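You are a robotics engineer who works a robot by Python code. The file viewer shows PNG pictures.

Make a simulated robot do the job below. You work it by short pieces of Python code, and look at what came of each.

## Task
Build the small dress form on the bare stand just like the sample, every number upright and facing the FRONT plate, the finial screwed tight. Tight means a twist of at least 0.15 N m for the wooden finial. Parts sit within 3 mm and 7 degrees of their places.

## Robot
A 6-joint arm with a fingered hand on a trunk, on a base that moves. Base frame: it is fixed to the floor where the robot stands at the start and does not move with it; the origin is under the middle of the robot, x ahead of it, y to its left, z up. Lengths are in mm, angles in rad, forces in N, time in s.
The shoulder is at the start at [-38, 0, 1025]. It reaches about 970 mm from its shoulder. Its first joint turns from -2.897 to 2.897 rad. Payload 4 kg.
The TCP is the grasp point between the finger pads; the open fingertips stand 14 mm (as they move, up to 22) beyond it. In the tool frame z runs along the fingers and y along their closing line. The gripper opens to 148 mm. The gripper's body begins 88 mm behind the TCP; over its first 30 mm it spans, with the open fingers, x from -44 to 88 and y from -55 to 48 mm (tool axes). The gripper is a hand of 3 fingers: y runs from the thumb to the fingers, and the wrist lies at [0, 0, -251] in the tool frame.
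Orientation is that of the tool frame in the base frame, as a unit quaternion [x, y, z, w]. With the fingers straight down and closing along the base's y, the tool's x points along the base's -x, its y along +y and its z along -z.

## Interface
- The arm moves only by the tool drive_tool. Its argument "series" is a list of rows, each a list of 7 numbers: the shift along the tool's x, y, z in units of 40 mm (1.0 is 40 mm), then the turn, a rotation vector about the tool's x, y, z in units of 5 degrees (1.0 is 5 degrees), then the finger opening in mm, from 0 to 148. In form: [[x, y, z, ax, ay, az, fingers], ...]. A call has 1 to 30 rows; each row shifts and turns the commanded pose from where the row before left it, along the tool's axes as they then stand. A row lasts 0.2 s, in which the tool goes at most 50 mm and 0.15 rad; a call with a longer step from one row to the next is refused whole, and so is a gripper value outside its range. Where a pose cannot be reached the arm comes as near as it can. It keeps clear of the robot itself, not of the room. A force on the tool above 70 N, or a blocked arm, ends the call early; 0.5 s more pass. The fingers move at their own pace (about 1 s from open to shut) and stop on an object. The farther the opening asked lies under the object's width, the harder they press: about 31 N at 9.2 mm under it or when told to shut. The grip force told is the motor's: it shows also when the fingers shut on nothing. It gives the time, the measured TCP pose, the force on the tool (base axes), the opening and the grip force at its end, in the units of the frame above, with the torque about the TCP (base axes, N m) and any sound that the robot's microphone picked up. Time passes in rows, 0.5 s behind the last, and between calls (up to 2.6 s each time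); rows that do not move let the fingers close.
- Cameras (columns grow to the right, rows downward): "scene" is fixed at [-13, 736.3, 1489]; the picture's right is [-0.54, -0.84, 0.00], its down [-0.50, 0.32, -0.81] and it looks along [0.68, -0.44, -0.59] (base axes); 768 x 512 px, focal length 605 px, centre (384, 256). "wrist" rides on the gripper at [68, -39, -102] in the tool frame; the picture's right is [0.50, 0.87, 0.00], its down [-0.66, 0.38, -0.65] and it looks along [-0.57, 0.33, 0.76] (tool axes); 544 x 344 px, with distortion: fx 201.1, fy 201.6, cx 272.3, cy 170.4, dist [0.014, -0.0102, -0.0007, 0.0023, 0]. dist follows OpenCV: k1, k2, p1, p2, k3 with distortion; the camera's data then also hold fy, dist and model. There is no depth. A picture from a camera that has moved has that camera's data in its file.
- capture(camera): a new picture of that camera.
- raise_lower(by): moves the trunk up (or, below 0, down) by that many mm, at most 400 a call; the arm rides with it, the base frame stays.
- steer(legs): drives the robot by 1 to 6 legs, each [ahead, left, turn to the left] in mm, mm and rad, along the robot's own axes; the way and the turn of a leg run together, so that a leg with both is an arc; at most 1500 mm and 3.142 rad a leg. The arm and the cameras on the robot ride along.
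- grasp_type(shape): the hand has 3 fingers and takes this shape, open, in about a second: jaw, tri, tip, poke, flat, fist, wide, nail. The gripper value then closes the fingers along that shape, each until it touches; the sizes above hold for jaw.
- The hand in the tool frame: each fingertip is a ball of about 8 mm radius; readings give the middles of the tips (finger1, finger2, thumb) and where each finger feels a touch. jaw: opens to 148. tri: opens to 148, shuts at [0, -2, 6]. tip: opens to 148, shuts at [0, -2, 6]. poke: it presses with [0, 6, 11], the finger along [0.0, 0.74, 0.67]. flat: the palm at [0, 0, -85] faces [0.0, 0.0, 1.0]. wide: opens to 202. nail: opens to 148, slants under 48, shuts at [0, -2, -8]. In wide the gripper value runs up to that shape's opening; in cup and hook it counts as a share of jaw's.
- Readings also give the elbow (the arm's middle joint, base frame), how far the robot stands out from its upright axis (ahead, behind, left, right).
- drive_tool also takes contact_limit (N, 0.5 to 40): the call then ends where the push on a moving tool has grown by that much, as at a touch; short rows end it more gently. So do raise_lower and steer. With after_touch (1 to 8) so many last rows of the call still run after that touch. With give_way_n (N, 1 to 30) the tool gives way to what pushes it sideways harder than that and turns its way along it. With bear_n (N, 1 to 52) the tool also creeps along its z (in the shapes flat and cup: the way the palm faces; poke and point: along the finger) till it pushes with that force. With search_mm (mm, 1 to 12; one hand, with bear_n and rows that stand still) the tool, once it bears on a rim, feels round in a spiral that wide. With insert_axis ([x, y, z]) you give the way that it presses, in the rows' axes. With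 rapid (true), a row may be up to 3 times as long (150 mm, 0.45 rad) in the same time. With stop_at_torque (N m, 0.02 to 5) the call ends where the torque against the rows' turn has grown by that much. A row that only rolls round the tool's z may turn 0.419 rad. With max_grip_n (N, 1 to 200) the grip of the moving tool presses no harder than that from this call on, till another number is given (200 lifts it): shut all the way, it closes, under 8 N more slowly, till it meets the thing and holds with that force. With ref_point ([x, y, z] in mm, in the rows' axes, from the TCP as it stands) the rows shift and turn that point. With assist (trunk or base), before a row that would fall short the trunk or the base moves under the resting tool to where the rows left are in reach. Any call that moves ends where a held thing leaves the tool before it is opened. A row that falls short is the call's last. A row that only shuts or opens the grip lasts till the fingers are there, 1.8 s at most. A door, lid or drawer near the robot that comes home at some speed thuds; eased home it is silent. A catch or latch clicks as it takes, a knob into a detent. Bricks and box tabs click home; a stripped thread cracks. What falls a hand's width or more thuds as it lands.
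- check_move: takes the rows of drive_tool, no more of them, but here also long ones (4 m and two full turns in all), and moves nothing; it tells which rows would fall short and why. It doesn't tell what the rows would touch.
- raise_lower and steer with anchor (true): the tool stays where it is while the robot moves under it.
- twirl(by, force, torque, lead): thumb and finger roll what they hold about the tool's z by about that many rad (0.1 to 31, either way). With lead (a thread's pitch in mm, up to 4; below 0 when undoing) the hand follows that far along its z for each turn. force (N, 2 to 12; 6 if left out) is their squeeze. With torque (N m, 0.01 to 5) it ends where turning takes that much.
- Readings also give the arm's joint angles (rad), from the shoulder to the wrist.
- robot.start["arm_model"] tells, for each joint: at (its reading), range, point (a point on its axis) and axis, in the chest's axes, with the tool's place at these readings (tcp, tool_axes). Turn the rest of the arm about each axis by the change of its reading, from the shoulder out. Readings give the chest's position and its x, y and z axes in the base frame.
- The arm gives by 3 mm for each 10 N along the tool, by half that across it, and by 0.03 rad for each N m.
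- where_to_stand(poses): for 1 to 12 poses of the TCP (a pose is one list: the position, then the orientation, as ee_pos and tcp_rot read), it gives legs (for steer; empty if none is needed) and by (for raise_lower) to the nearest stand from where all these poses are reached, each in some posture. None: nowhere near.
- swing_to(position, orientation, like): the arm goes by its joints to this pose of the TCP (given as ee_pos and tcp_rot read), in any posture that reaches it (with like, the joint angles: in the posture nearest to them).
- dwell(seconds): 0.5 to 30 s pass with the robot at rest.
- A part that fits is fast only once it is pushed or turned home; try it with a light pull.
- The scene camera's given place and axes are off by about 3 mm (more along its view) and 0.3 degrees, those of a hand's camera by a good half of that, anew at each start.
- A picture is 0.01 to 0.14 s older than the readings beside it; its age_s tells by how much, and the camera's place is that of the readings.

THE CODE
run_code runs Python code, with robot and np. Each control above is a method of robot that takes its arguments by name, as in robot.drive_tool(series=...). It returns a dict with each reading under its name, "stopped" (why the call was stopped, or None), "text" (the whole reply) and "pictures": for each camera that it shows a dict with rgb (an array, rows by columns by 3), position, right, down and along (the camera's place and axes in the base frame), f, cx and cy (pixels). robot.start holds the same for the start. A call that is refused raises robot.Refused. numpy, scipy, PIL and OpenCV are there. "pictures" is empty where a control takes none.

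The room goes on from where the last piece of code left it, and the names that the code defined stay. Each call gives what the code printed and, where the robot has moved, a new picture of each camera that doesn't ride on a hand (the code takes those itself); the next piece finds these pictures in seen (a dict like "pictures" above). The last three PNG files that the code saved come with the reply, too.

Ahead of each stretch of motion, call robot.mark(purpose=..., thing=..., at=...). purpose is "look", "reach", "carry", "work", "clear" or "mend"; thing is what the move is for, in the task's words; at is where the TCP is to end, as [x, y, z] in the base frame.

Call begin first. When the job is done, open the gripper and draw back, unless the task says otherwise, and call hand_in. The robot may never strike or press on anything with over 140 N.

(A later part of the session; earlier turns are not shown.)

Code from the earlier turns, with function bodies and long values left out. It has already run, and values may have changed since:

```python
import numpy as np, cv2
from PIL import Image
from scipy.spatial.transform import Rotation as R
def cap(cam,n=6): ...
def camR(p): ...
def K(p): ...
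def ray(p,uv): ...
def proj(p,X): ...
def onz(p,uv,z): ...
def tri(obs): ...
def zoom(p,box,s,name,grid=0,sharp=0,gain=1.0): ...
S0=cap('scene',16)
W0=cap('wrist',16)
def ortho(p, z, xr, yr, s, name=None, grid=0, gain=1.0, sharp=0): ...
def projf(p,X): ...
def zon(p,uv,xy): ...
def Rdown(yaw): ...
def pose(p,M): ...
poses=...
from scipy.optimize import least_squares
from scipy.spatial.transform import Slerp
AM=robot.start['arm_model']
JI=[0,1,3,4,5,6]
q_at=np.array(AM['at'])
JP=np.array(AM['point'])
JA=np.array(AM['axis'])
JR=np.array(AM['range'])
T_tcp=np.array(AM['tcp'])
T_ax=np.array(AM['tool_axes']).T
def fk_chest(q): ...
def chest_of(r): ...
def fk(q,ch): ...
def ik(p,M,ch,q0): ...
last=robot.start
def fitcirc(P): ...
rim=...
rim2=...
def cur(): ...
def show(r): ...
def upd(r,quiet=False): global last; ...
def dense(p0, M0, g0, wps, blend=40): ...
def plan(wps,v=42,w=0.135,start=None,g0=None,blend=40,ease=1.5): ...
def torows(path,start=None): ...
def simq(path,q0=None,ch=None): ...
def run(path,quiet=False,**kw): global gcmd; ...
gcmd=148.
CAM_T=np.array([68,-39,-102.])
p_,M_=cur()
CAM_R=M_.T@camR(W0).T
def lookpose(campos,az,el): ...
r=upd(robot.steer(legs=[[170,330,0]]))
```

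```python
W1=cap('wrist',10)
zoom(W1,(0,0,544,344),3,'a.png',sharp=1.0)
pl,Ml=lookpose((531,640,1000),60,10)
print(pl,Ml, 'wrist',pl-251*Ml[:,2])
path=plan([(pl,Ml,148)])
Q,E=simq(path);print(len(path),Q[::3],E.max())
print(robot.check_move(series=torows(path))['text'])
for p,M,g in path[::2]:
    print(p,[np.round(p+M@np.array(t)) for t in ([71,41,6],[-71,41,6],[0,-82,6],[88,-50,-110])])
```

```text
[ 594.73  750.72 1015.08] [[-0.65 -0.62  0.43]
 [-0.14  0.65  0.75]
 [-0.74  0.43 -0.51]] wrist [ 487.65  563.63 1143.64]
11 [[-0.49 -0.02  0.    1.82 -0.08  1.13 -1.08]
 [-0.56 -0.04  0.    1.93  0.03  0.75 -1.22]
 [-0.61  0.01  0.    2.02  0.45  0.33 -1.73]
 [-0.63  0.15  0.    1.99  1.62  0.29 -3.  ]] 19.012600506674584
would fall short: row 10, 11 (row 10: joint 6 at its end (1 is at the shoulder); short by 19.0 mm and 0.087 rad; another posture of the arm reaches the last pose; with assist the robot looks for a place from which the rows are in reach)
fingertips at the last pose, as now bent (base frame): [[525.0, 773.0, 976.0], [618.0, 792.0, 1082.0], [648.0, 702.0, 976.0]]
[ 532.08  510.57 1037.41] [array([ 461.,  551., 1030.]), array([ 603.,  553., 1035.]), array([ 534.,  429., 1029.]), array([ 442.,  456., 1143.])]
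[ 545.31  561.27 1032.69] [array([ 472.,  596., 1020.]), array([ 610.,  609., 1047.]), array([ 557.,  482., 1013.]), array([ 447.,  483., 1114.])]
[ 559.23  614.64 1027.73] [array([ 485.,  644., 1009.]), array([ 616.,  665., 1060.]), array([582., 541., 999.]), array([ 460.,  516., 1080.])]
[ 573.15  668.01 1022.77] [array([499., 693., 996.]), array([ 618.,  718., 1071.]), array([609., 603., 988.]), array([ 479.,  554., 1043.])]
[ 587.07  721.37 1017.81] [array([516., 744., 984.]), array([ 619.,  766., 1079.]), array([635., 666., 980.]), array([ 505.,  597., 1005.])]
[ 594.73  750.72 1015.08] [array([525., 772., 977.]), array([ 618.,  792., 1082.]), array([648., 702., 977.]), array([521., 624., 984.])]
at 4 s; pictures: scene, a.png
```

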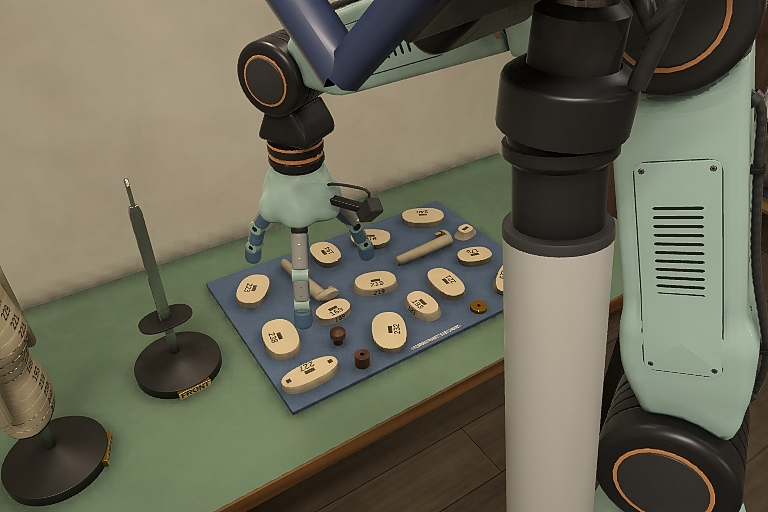

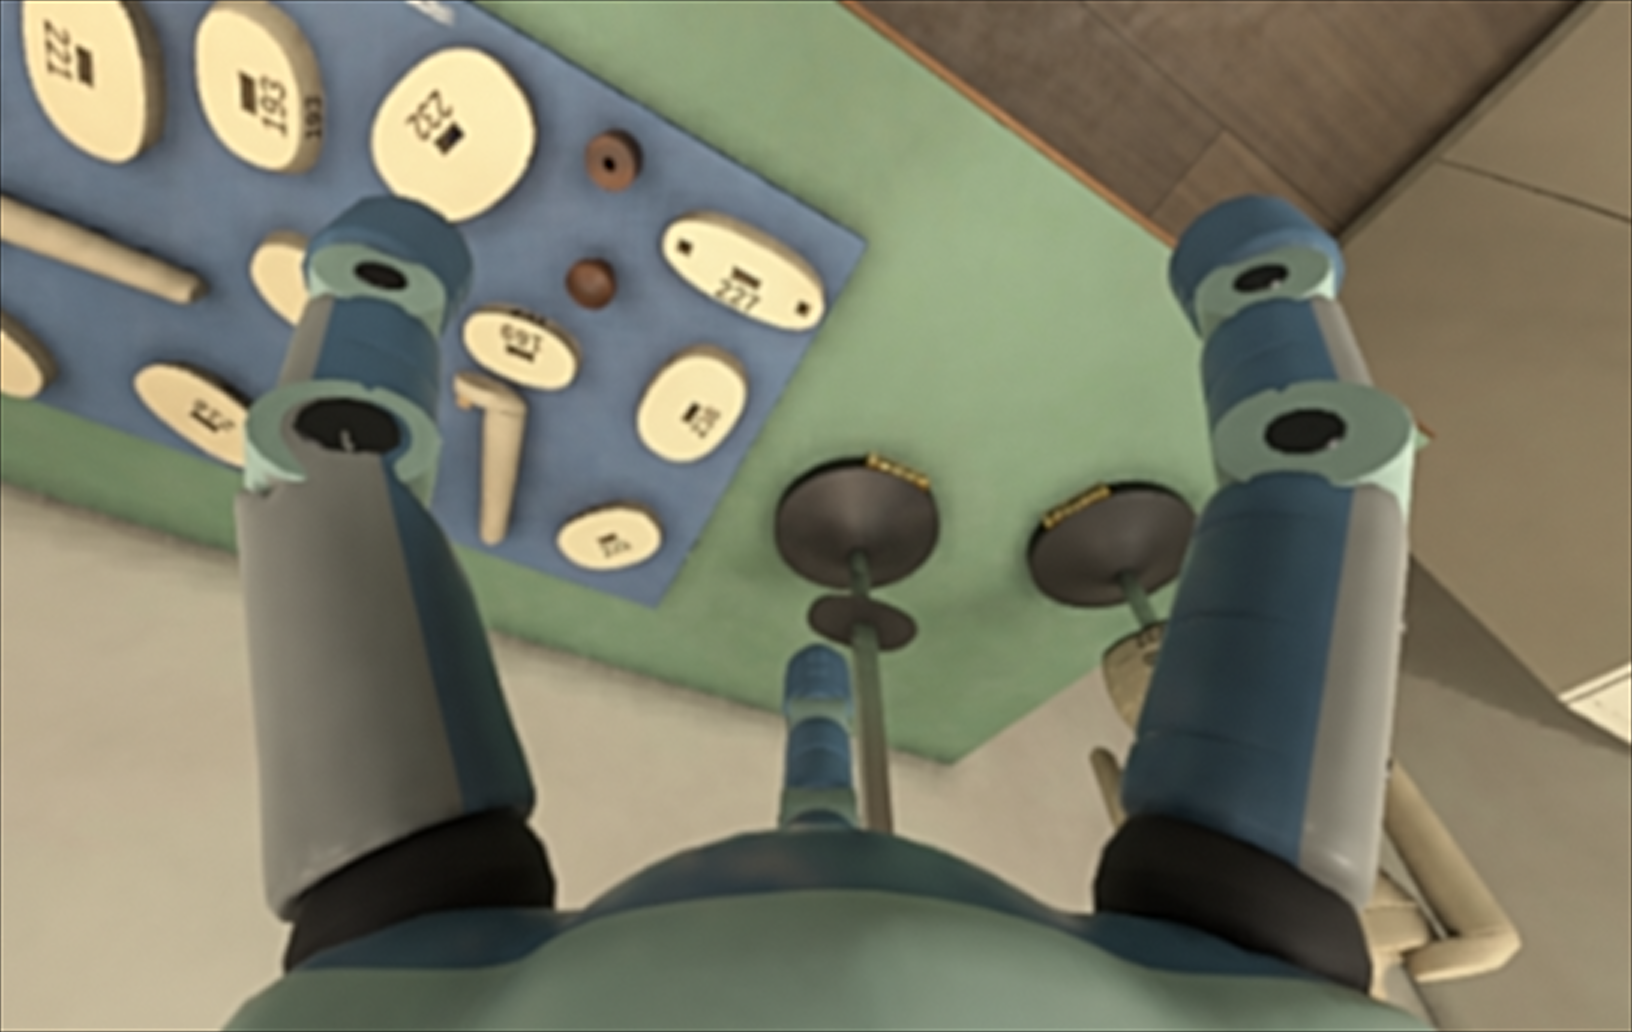

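```python
def fakecam(p,M):
    C=M@CAM_R
    d=dict(W0);d['position']=p+M@CAM_T;d['right']=C[:,0];d['down']=C[:,1];d['along']=C[:,2];return d
for cp,az,el in [((525,625,1030),53,0),((530,620,1035),52,-3),((535,620,1020),55,2),((545,615,1020),56,3),((545,615,1030),56,0)]:
    pl,Ml=lookpose(cp,az,el)
    path=plan([(pl,Ml,148)]);Q,E=simq(path)
    print(cp,az,el,pl,Q[-1],E.max().round(2),'tips',[np.round(pl+Ml@np.array(t)) for t in ([71,41,6],[-71,41,6],[0,-82,6])])
    print('   ',projf(fakecam(pl,Ml),[(640,822,878),(640,822,1000),(648,840,1090),(648,840,1140)]).round().tolist())
```

```text
(525, 625, 1030) 53 0 [ 602.16  727.67 1022.67] [-0.67  0.13  0.    1.97  1.06  0.15 -2.37] 0.0 tips [array([532., 752., 988.]), array([ 637.,  774., 1081.]), array([646., 667., 988.])]
    [[296.0, 34.0], [296.0, 144.0], [298.0, 220.0], [298.0, 261.0]]
(530, 620, 1035) 52 -3 [ 608.59  720.87 1020.95] [-0.66  0.13  0.    1.93  0.62  0.18 -1.92] 0.0 tips [array([538., 745., 987.]), array([ 646.,  769., 1076.]), array([650., 658., 987.])]
    [[305.0, 45.0], [306.0, 150.0], [308.0, 227.0], [308.0, 269.0]]
(535, 620, 1020) 55 2 [ 608.63  725.45 1017.15] [-0.63  0.14  0.    1.98  1.47  0.19 -2.82] 0.0 tips [array([538., 749., 982.]), array([ 641.,  771., 1077.]), array([655., 668., 981.])]
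    [[300.0, 33.0], [299.0, 145.0], [300.0, 221.0], [300.0, 261.0]]
(545, 615, 1020) 56 3 [ 616.8   721.74 1019.4 ] [-0.6   0.15  0.    1.97  1.51  0.24 -2.88] 0.0 tips [array([546., 744., 983.]), array([ 647.,  767., 1080.]), array([664., 665., 983.])]
    [[307.0, 27.0], [306.0, 142.0], [305.0, 217.0], [305.0, 257.0]]
(545, 615, 1030) 56 0 [ 616.68  721.57 1022.67] [-0.62  0.15  0.    1.93  1.1   0.24 -2.47] 0.0 tips [array([545., 743., 988.]), array([ 649.,  770., 1081.]), array([663., 664., 988.])]
    [[306.0, 33.0], [305.0, 143.0], [306.0, 220.0], [306.0, 261.0]]
at 4 s; pictures: none, as the robot has not moved
```

```python
pl,Ml=lookpose((530,620,1035),52,-3)
path=plan([(pl,Ml,148)])
robot.mark(purpose='look',thing='the sample',at=[float(x) for x in pl])
run(path)
W2=cap('wrist',16)
def up(name):
    Image.open(name).rotate(180).save(name)
zoom(W2,(0,0,544,344),3,'a.png',sharp=1.0);up('a.png')
zoom(W2,(235,20,385,300),6,'b.png',sharp=1.5);up('b.png')
print(last['stands out'],last['chest position'])
```

```text
time_s=5.7; stopped=None; ee_pos=[609.0, 720.5, 1019.9]; ft_force=[0.3, -0.1, -0.8]; wrist_torque=[0.03, 0.02, 0.03]; gripper_width=148.2; grasp_force=0.1; fingertips=[[71.3, 40.2, 6.2], [-70.7, 41.3, 6.1], [-0.4, -82.7, 6.6]]; joint angles=[-0.668, 0.138, 0.0, 1.929, 0.583, 0.182, -1.883]
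    {"joints allow a turn about the tool's z of": [4.887, -1.047]}
[488.0, 313.0, 459.0, 260.0] [104.6, 327.3, 1031.0]
at 6 s; pictures: scene, a.png, b.png
```

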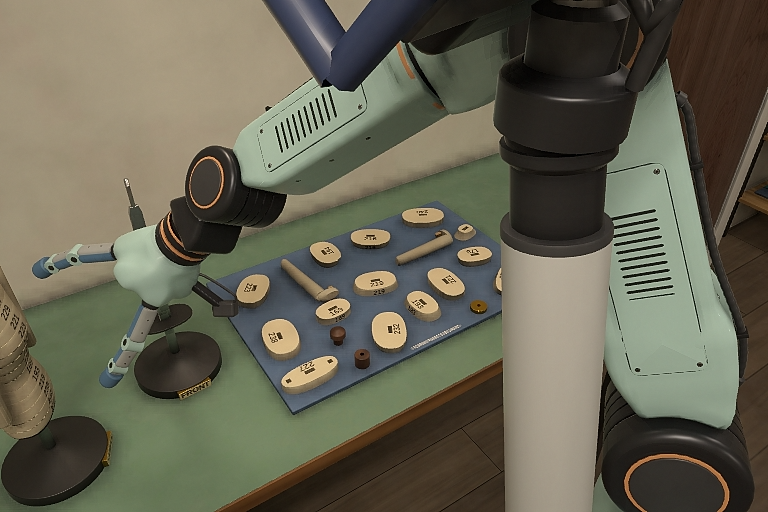

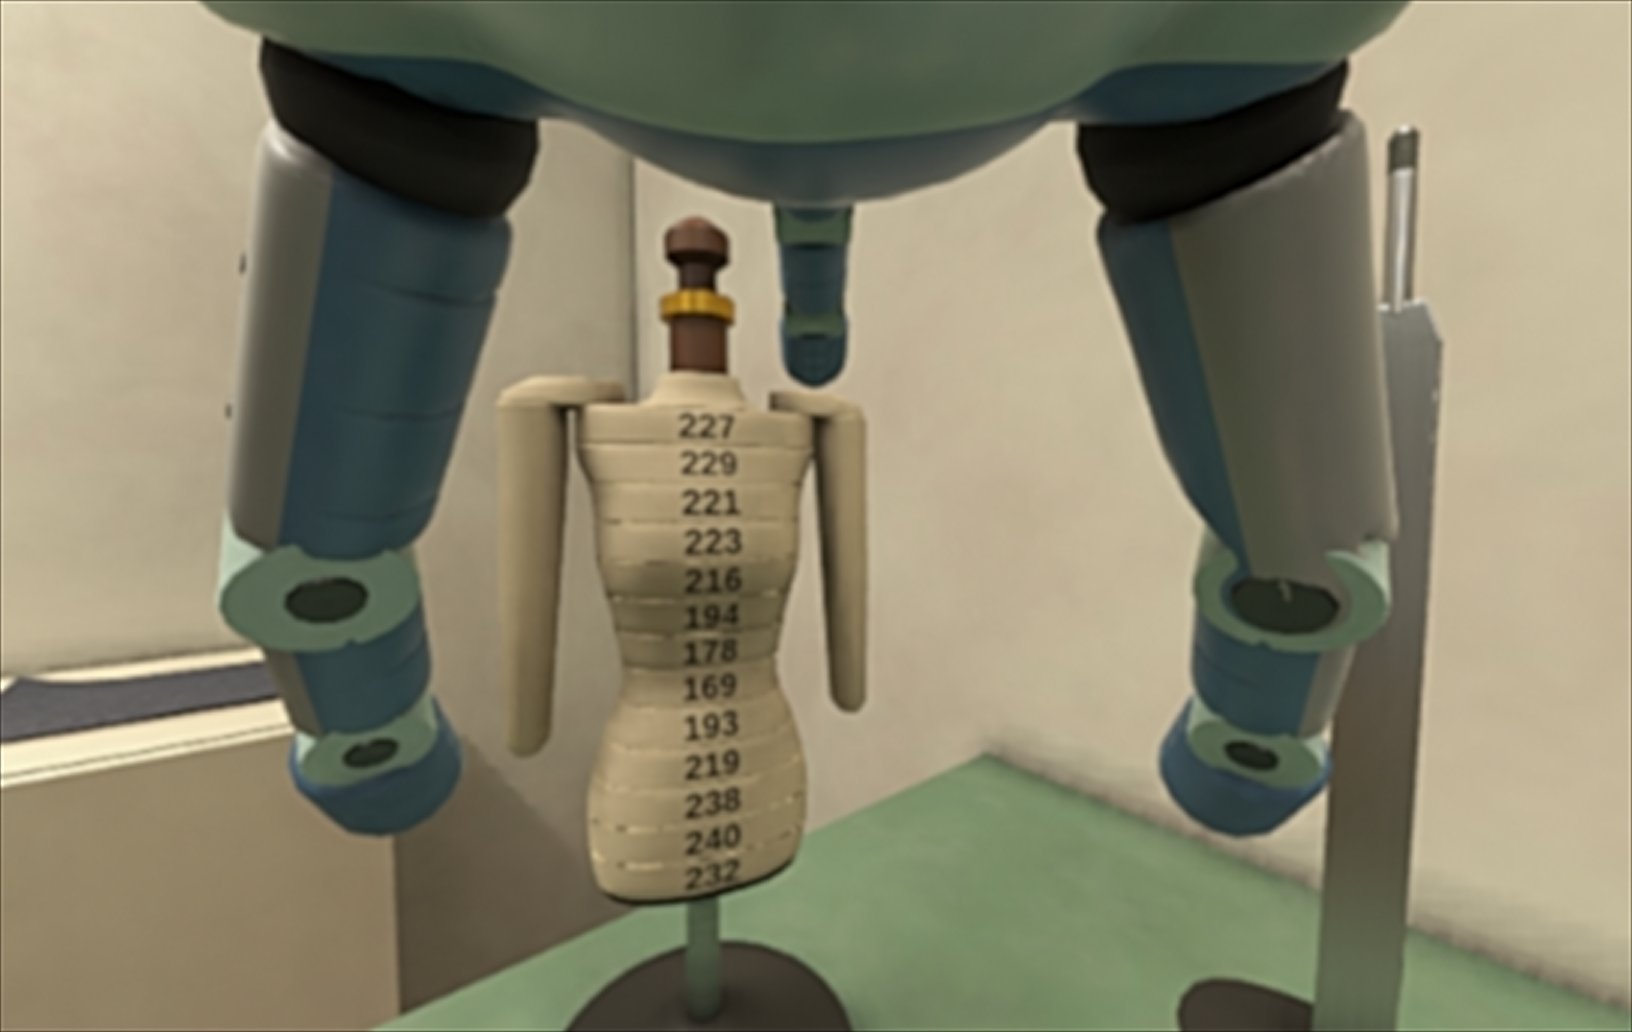

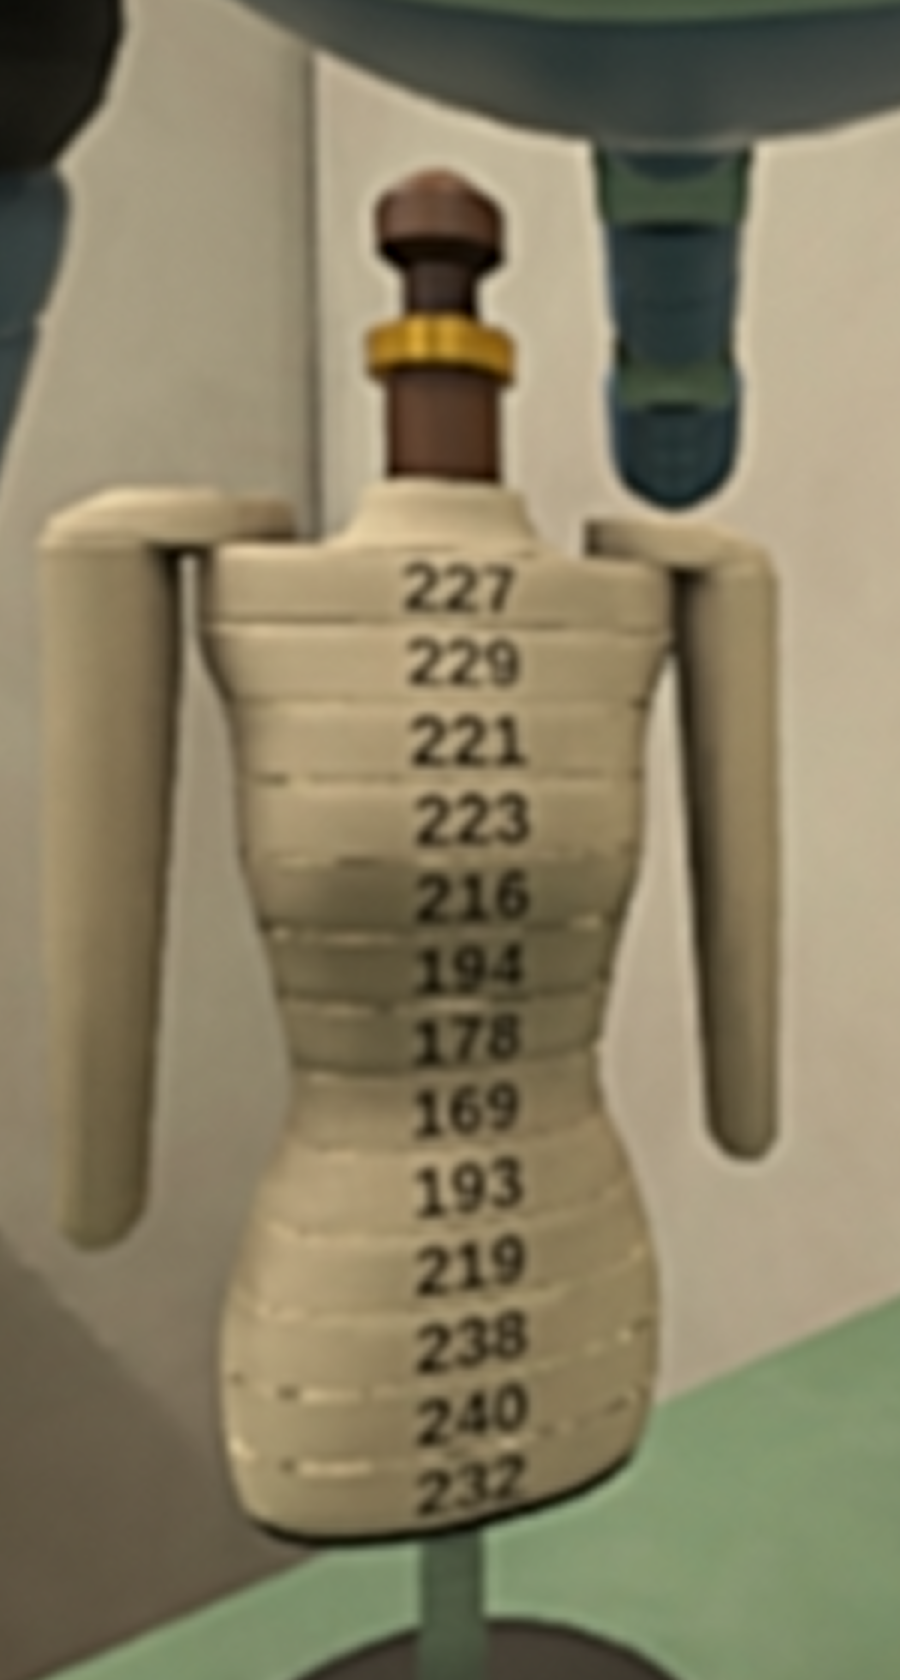

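```python
zoom(W2,(50,235,110,315),14,'a.png',grid=5,sharp=1.0)
zoom(W2,(245,190,390,285),11,'b.png',grid=5,sharp=1.0)
zoom(S0,(112,170,152,225),20,'c.png',grid=5)
p_,M_=cur();print(M_.T@(W2['position']-p_), M_.T@camR(W2).T)
```

```text
[  66.67  -37.28 -102.49] [[ 0.5  -0.66 -0.56]
 [ 0.86  0.38  0.33]
 [-0.   -0.65  0.76]]
at 6 s; pictures: a.png, b.png, c.png
```

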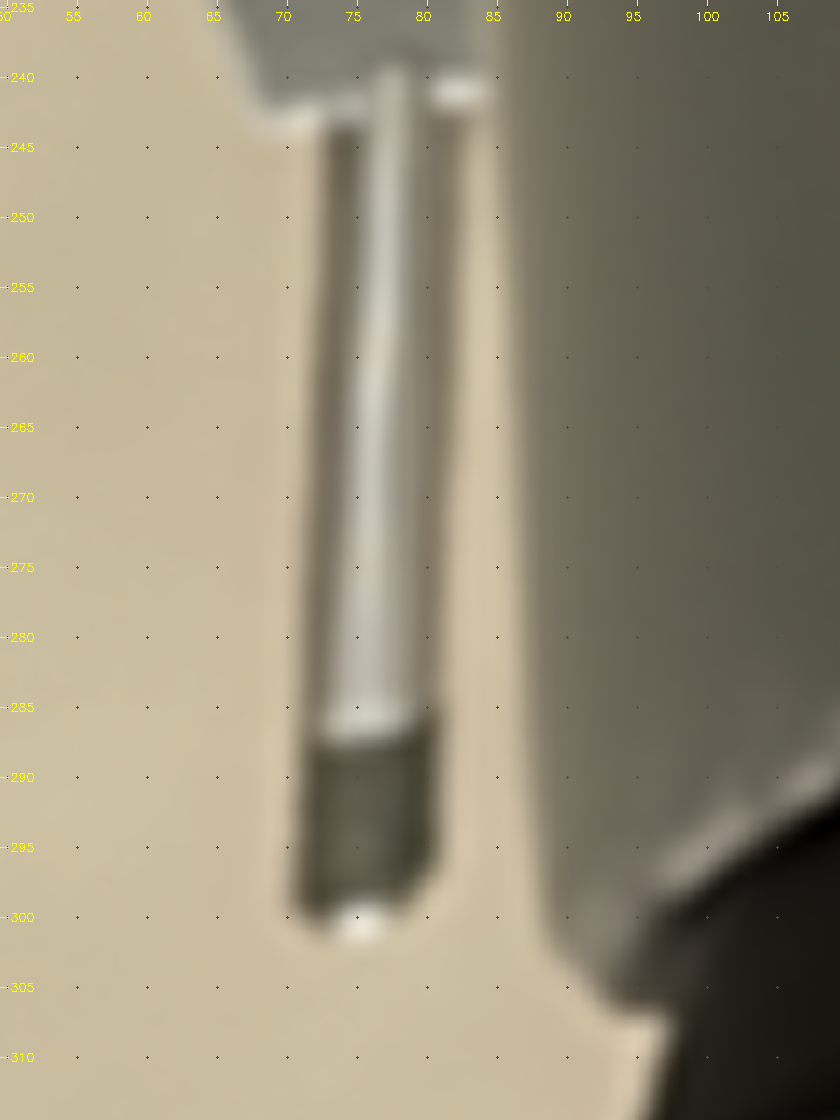

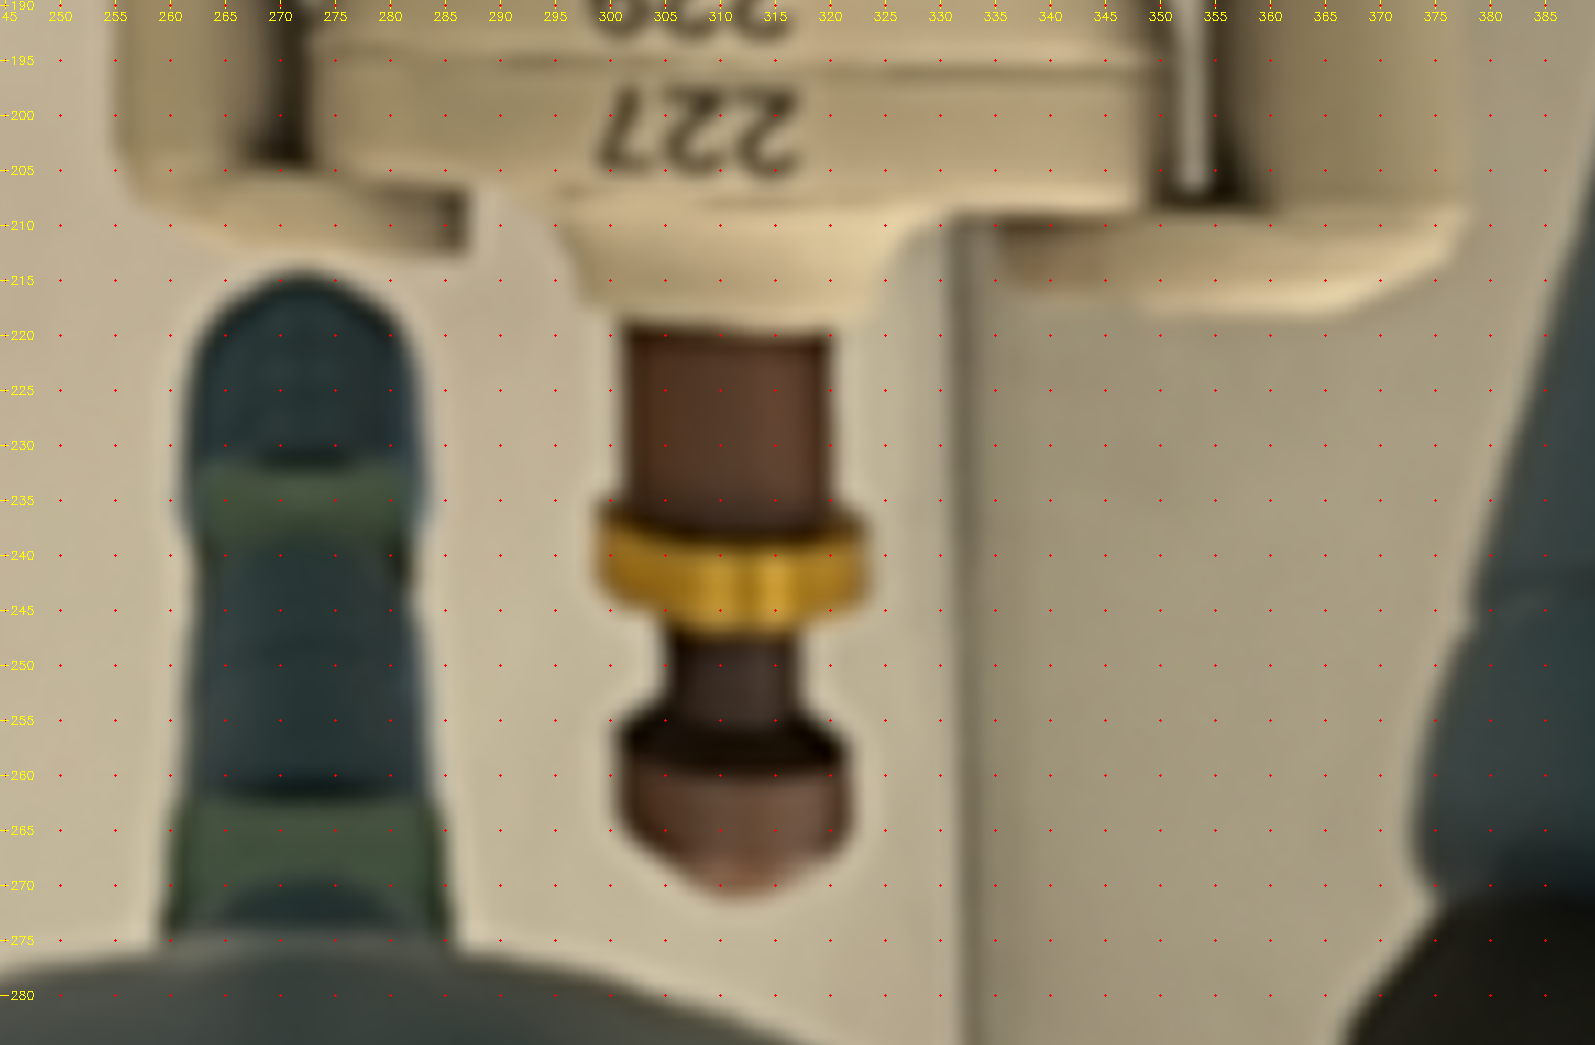

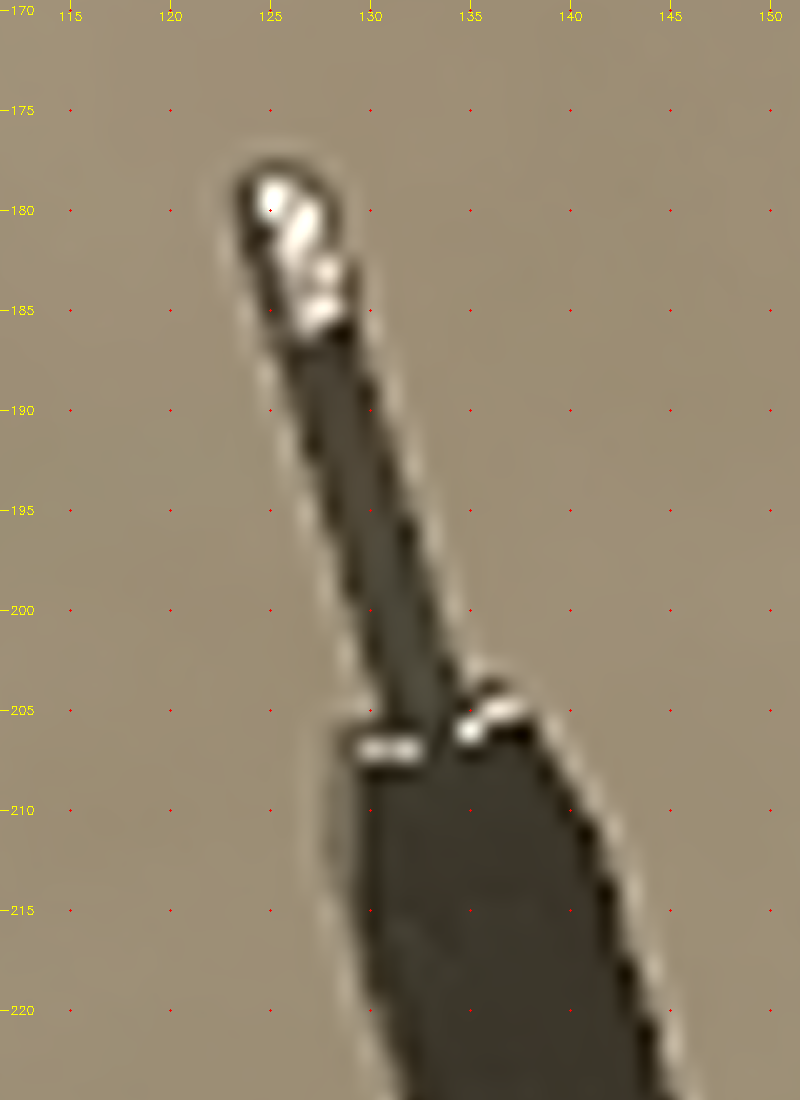

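```python
print('tip',tri([(S0,(125.5,179.3)),(W2,(75.5,299.5))]))
print('thr',tri([(S0,(127.5,186)),(W2,(76,286))]))
print('bar top',tri([(S0,(133,205.7)),(W2,(77.5,241.5))]))
print('plate',tri([(S0,(164.5,318.5)),(W0,(345,273)),(W1,(287,207))]))
def planeview(p,O,U,V,ur,vr,s,name=None,grid=0,sharp=1.0,gain=1.0):
    us=ur[0]+(np.arange(int((ur[1]-ur[0])*s))+0.5)/s; vs=vr[1]-(np.arange(int((vr[1]-vr[0])*s))+0.5)/s
    A,B=np.meshgrid(us,vs);P=np.array(O,float)+A[...,None]*np.array(U)+B[...,None]*np.array(V)
    uv=projf(p,P.reshape(-1,3)).reshape(A.shape+(2,)).astype(np.float32)
    a=p['rgb'].astype(np.float32)
    if sharp: a=a+sharp*(a-cv2.GaussianBlur(a,(0,0),1.2))
    b=np.clip(cv2.remap(a,uv[...,0],uv[...,1],cv2.INTER_CUBIC)*gain,0,255).astype(np.uint8).copy()
    if grid:
        for v in range(int(np.ceil(vr[0]/grid)*grid),int(vr[1]),grid):
            Y=int((vr[1]-v)*s);cv2.putText(b,str(v),(2,Y+4),0,0.4,(0,0,255),1)
            for u in range(int(np.ceil(ur[0]/grid)*grid),int(ur[1]),grid):
                cv2.circle(b,(int((u-ur[0])*s),Y),1,(255,0,0),-1)
        for u in range(int(np.ceil(ur[0]/grid)*grid),int(ur[1]),grid):
            cv2.putText(b,str(u),(int((u-ur[0])*s)-10,12),0,0.4,(0,0,255),1)
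    if name: Image.fromarray(b).save(name)
    return b
Xs,e=tri([(S0,(49,445)),(W2,(309,8))]);print('sample foot',Xs,e)
a=np.radians(340)
planeview(W2,(647,841,0),(np.cos(a),np.sin(a),0),(0,0,1),(-95,95),(860,1160),5,'a.png',grid=10)
planeview(W2,(732,648,0),(0.05,-1,0),(0,0,1),(-30,30),(1040,1130),12,'b.png',grid=5)
```

```text
tip (array([ 726.14,  649.21, 1117.87]), [array([-0.8,  0.4]), array([-2.,  1.])])
thr (array([ 725.56,  649.17, 1108.51]), [array([-0.7,  0.4]), array([-2.,  1.])])
bar top (array([ 727.13,  649.21, 1078.51]), [array([-0.8,  0.5]), array([-2.1,  0.9])])
plate (array([731.46, 648.5 , 877.87]), [array([0.4, 1. ]), array([ 0.3, -0.1]), array([-0.6,  1. ])])
sample foot [642.33 840.41 818.73] [array([-0.3, -0.4]), array([ 0.2, -0.6])]
at 6 s; pictures: a.png, b.png
```

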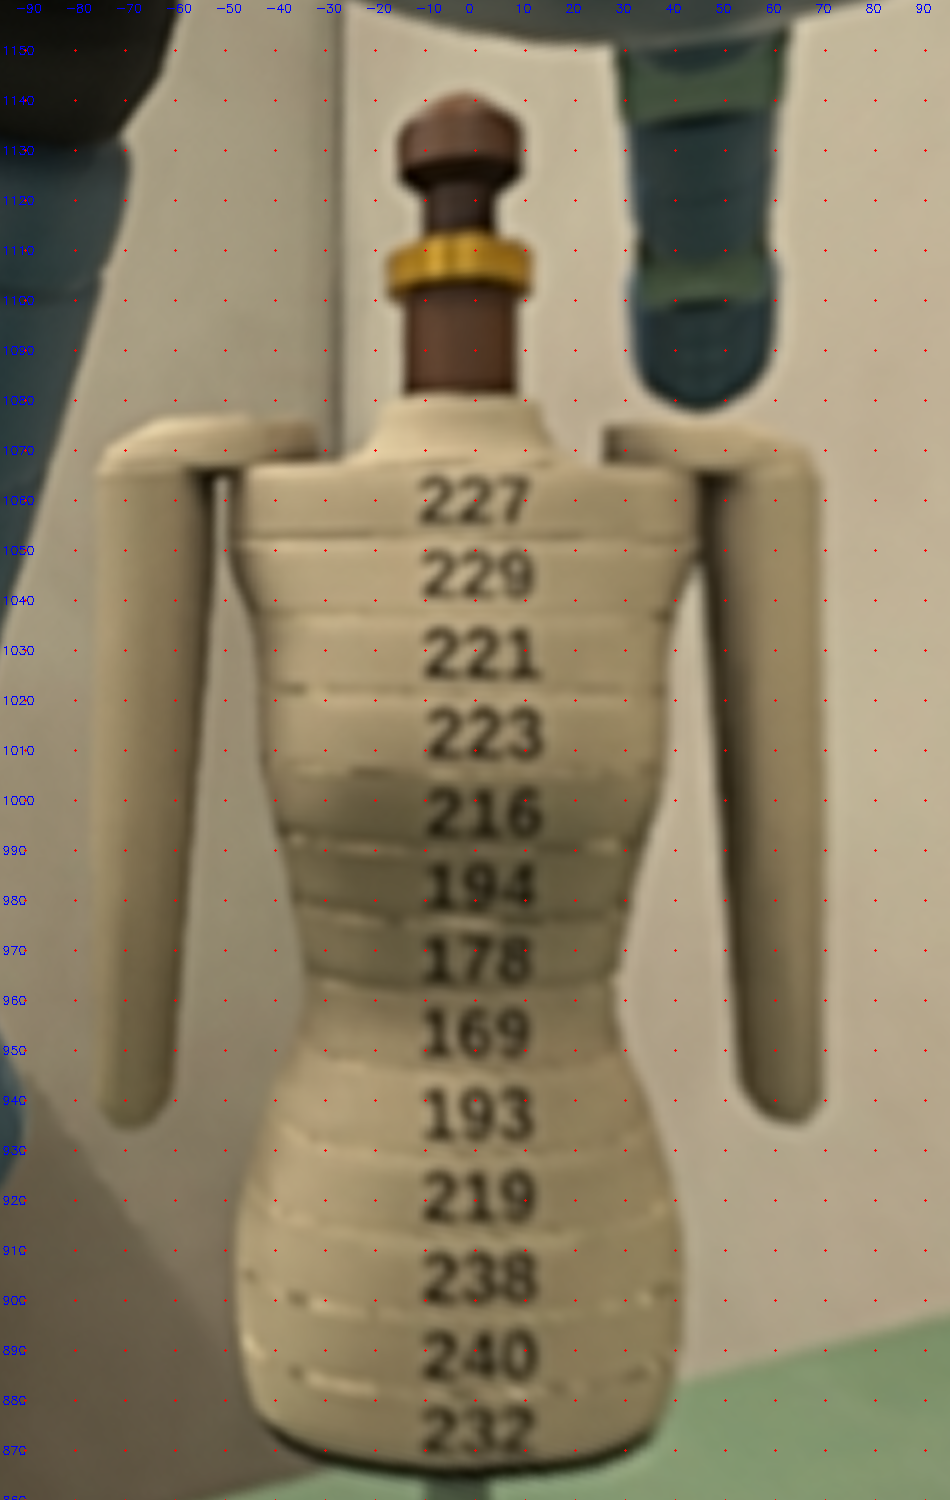

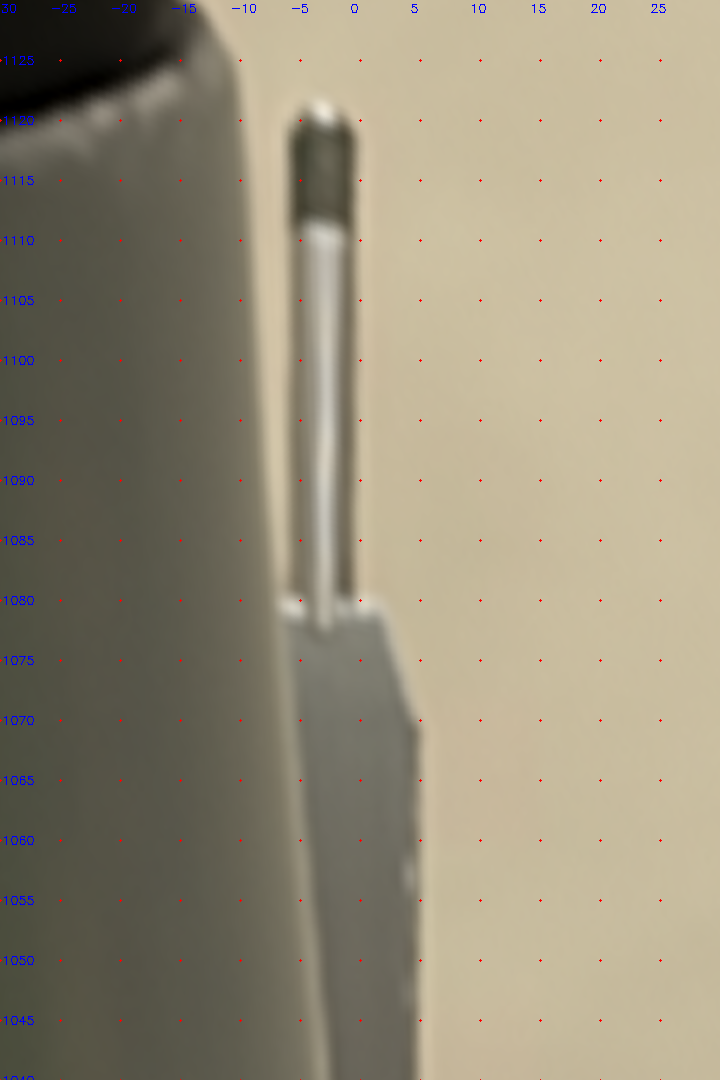

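```python
for W in (W0,W1,W2): print(W['position'],W['right'],W['down'],W['along'])
print(robot.capture(camera='wrist')['text'])
ortho(W1,800,(530,880),(150,560),3.5,'a.png',grid=20,sharp=1.0)
ortho(S0,800,(530,910),(0,560),3,'b.png',grid=20)
```

```text
[ 287.7  136.7 1140.5] [-0.5   0.87 -0.  ] [0.65 0.38 0.65] [ 0.57  0.33 -0.76]
[ 460.8  461.4 1140. ] [-0.49  0.87  0.  ] [0.66 0.37 0.65] [ 0.57  0.32 -0.76]
[ 529.8  621.5 1036.2] [-0.79  0.62  0.  ] [0.04 0.04 1.  ] [ 0.61  0.79 -0.06]
taken
at 6 s; pictures: a.png, b.png
```

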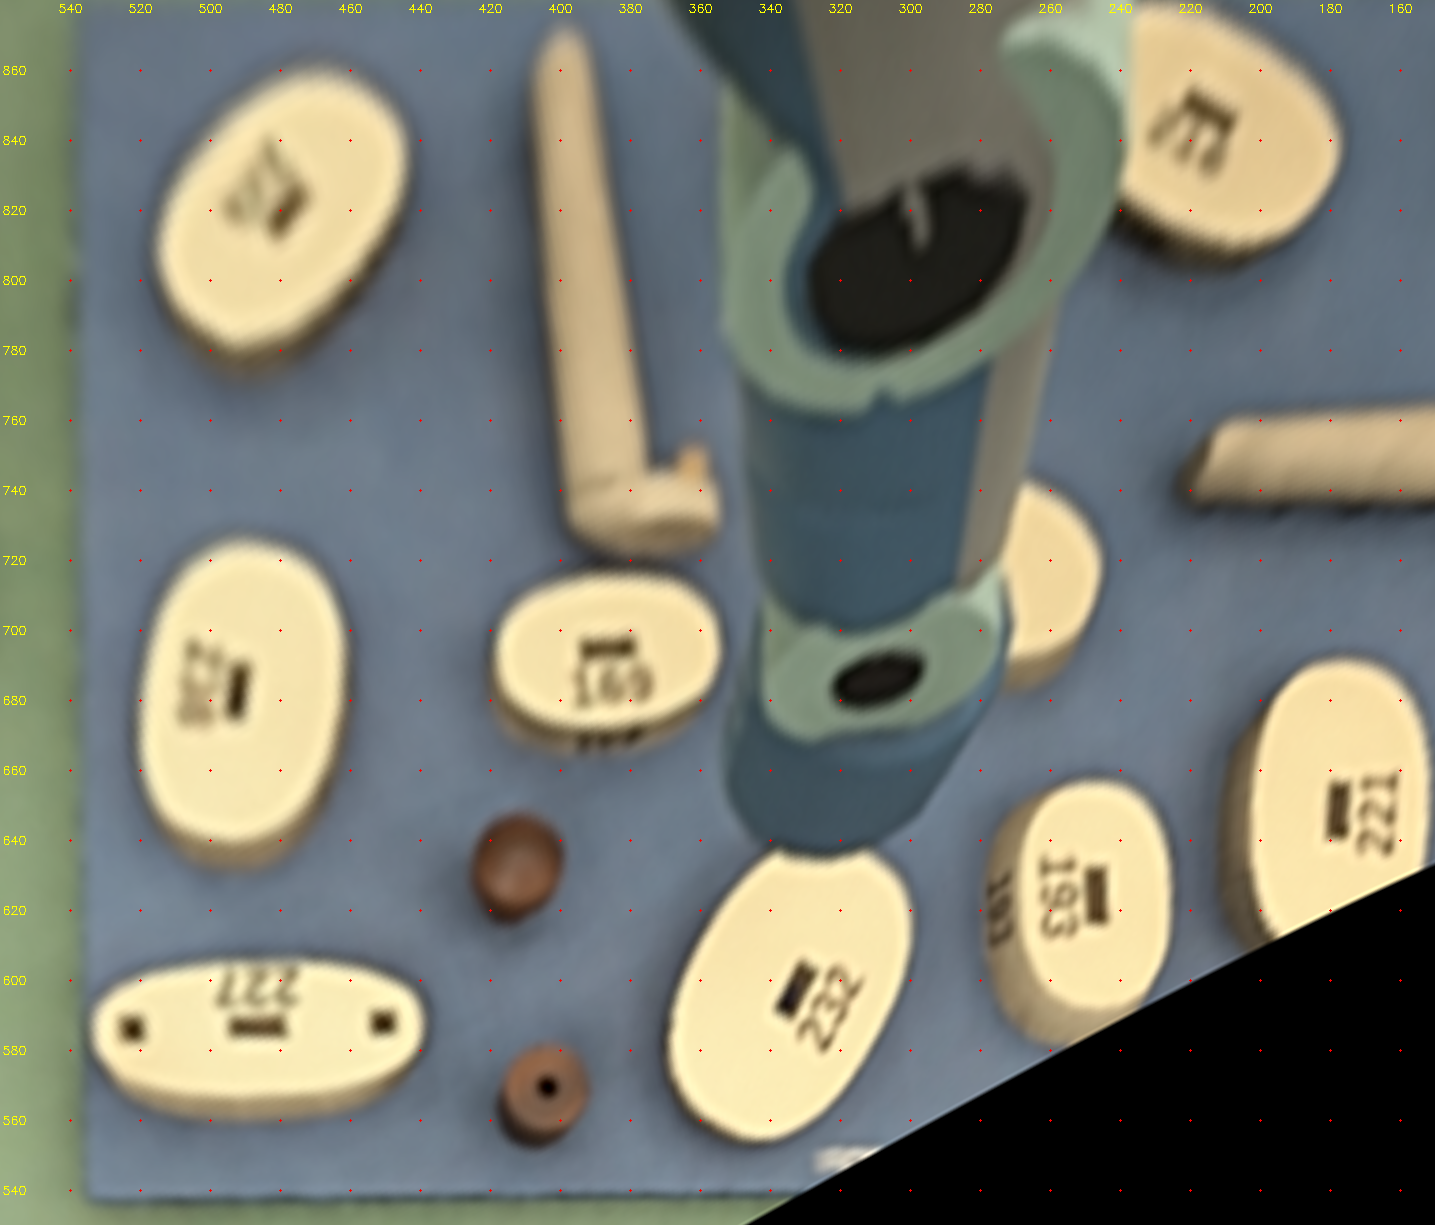

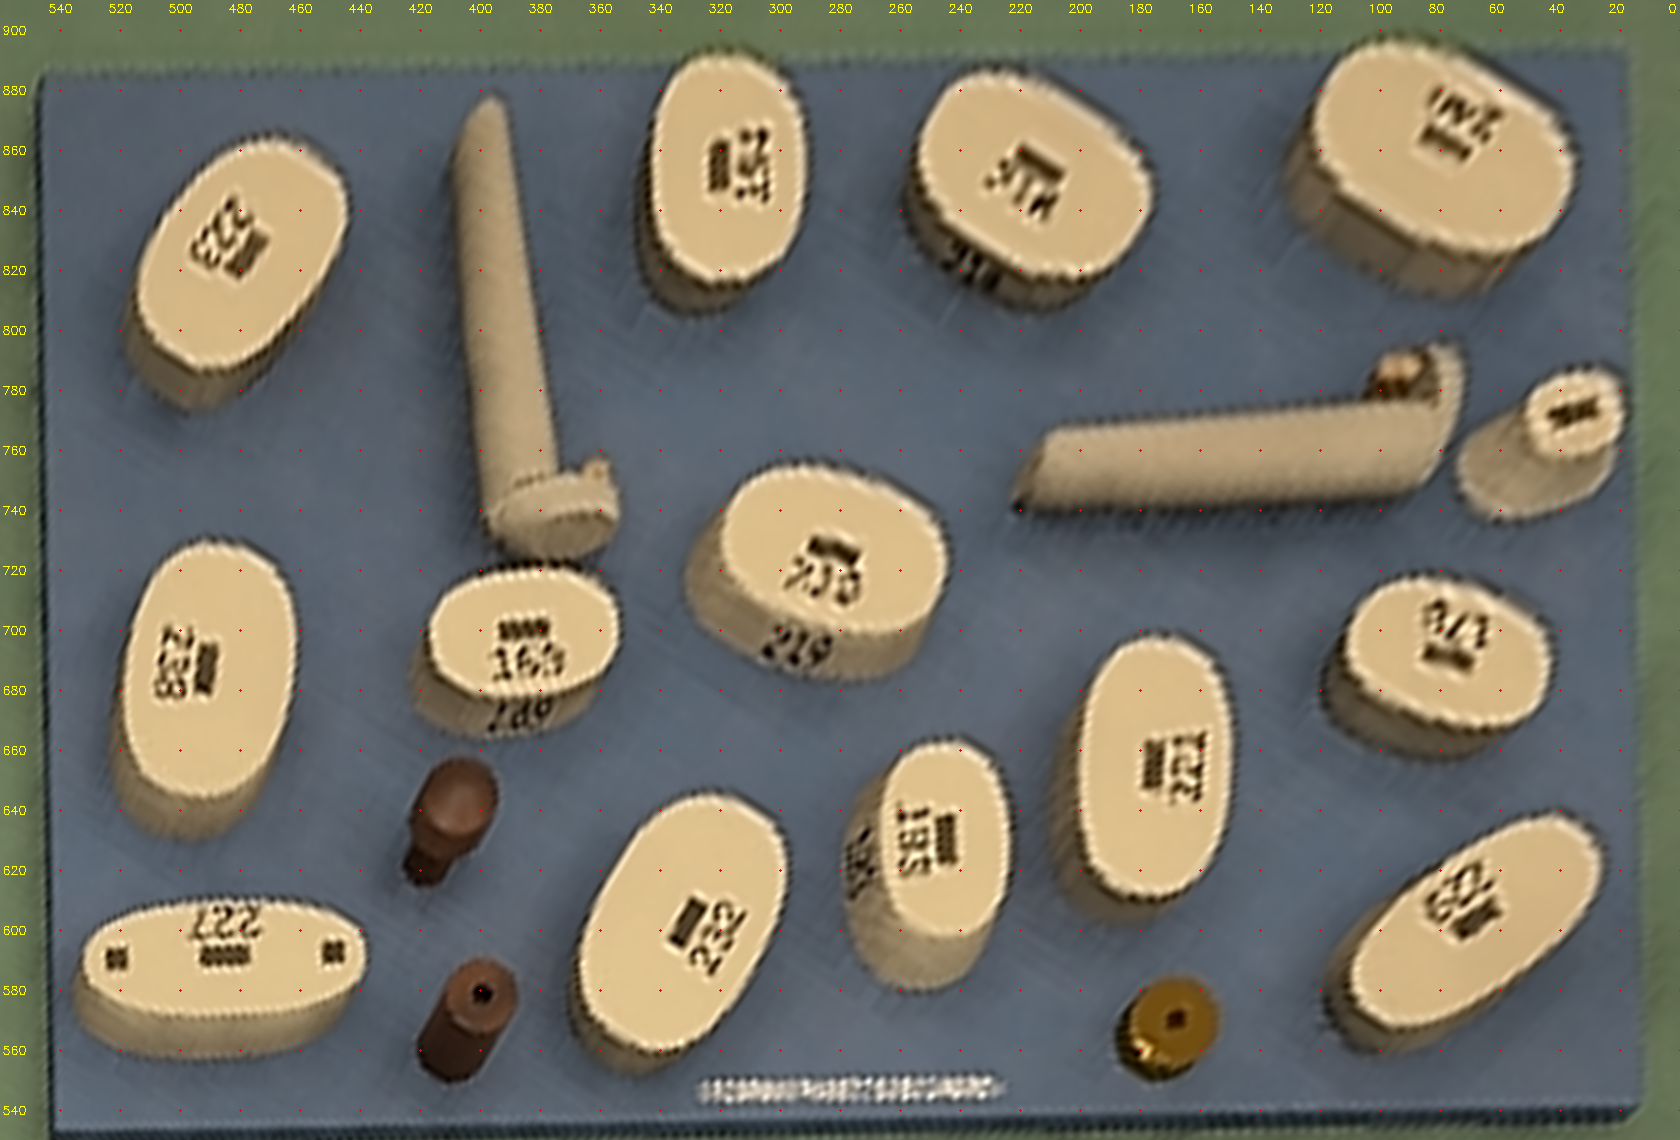

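```python
from scipy.special import erf
from scipy import ndimage as ndi
# name: x,y (S0 at z=800), facing angle (deg, slot -> number)
SL0={'232':(602.5,330.5,243),'240':(862,77.5,-24),'238':(687,491,84),'219':(726.5,282.5,160),'193':(630,245,90),'169':(700.5,385,181),
'178':(690.5,77,-13),'194':(855,320,270),'216':(855,214,150),'223':(825.5,478,56),'221':(655.5,175.5,268),'229':(604,67.5,38),'227':(592,485,2),'neck':(772.5,35.5,192)}
def gray(p): return p['rgb'][...,:2].mean(-1)
def fitslot(p,x,y,th,z,L=16.8,Wd=6.2,front=4.0,fixth=False,sig0=None):
    G=gray(p);c=np.cos(np.radians(th));s=np.sin(np.radians(th))
    for it in range(2):
        uv=projf(p,[(x,y,z)])[0];sc=np.linalg.norm(np.array([x,y,z])-p['position'])/p['f'];n=int(16/sc)+3
        U,V=np.meshgrid(np.arange(int(uv[0])-n,int(uv[0])+n+1),np.arange(int(uv[1])-n,int(uv[1])+n+1))
        ok=(U>=0)&(V>=0)&(U<G.shape[1])&(V<G.shape[0]);U=U[ok];V=V[ok]
        P=onz(p,np.c_[U,V],z)[:,:2];d=P-(x,y);a=d@(c,s);b=d@(-s,c)
        m=(a<front)&(a>-9)&(abs(b)<13);P=P[m];I=G[V[m],U[m]]
        def f(v):
            t=np.radians(th if fixth else v[2]);d=P-v[:2];a=d@(np.cos(t),np.sin(t));b=d@(-np.sin(t),np.cos(t));sg=abs(v[5])*1.414
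            w=0.25*(erf((a+Wd/2)/sg)-erf((a-Wd/2)/sg))*(erf((b+L/2)/sg)-erf((b-L/2)/sg))
            return np.r_[v[3]-v[4]*w-I,0.3*(v[2]-th)]
        r=least_squares(f,[x,y,th,I.max(),np.ptp(I),sig0 or sc*0.8],loss='soft_l1',f_scale=15);x,y=r.x[:2]
    return r.x,np.sqrt(np.mean(r.fun**2))
obs={}
for n,(x,y,th) in SL0.items():
    v,e=fitslot(S0,x,y,th,800);uv=projf(S0,[(v[0],v[1],800)])[0];obs[n]={'S0':uv};s=f'{n} S0 {v[:3]} {e:.1f}'
    X=onz(S0,uv,804.5)
    for nm,W,lst in (('W1',W1,['232','238','193','169','221','227','223']),('W0',W0,['232','229','221','193','219','227','238','178'])):
        if n in lst:
            v,e=fitslot(W,X[0],X[1],th,804.5);obs[n][nm]=projf(W,[(v[0],v[1],804.5)])[0];s+=f' | {nm} {v[:3]} {e:.1f}'
    if len(obs[n])>1: s+=' -> '+str(tri([(globals()[k],u) for k,u in obs[n].items()])[0])
    print(s)
```

```text
232 S0 [602.23 330.74 241.47] 14.9 | W1 [595.21 334.3  242.23] 8.6 | W0 [595.68 328.5  245.58] 3.1 -> [599.   331.71 800.71]
240 S0 [862.31  77.86 -31.53] 8.1
238 S0 [687.1  491.36  81.  ] 13.9 | W1 [679.64 491.9   83.49] 5.5 | W0 [679.61 489.46  95.99] 2.1 -> [682.52 492.25 802.39]
219 S0 [726.46 282.15 162.63] 11.3 | W0 [716.94 281.15 146.6 ] 2.9 -> [724.22 283.18 800.39]
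193 S0 [630.01 244.77  90.  ] 23.2 | W1 [621.88 249.71  91.39] 4.6 | W0 [622.56 245.12  93.25] 5.5 -> [625.36 246.81 801.87]
169 S0 [700.16 385.08 185.69] 9.0 | W1 [691.33 387.14 184.92] 4.8 -> [688.73 389.27 809.87]
178 S0 [690.95  77.   -16.68] 9.4 | W0 [683.04  78.94 -23.84] 5.6 -> [689.46  77.97 800.21]
194 S0 [854.36 320.16 266.39] 12.0
216 S0 [855.1  213.58 147.2 ] 6.9
223 S0 [824.35 478.09  55.62] 15.3 | W1 [815.56 478.    61.37] 4.4 -> [820.98 478.54 801.12]
221 S0 [654.42 175.66 262.88] 13.4 | W1 [645.94 181.35 265.4 ] 5.5 | W0 [646.22 175.68 268.48] 4.3 -> [650.46 176.92 800.77]
229 S0 [603.66  68.11  32.35] 17.0 | W0 [595.75  70.89  38.91] 4.5 -> [600.93  69.98 800.94]
227 S0 [591.48 484.84   0.18] 13.4 | W1 [585.01 485.98   0.76] 4.4 | W0 [586.53 481.96  -7.69] 3.4 -> [588.05 485.59 801.97]
neck S0 [772.27  35.2  196.8 ] 10.5
at 6 s; pictures: none, as the robot has not moved
```

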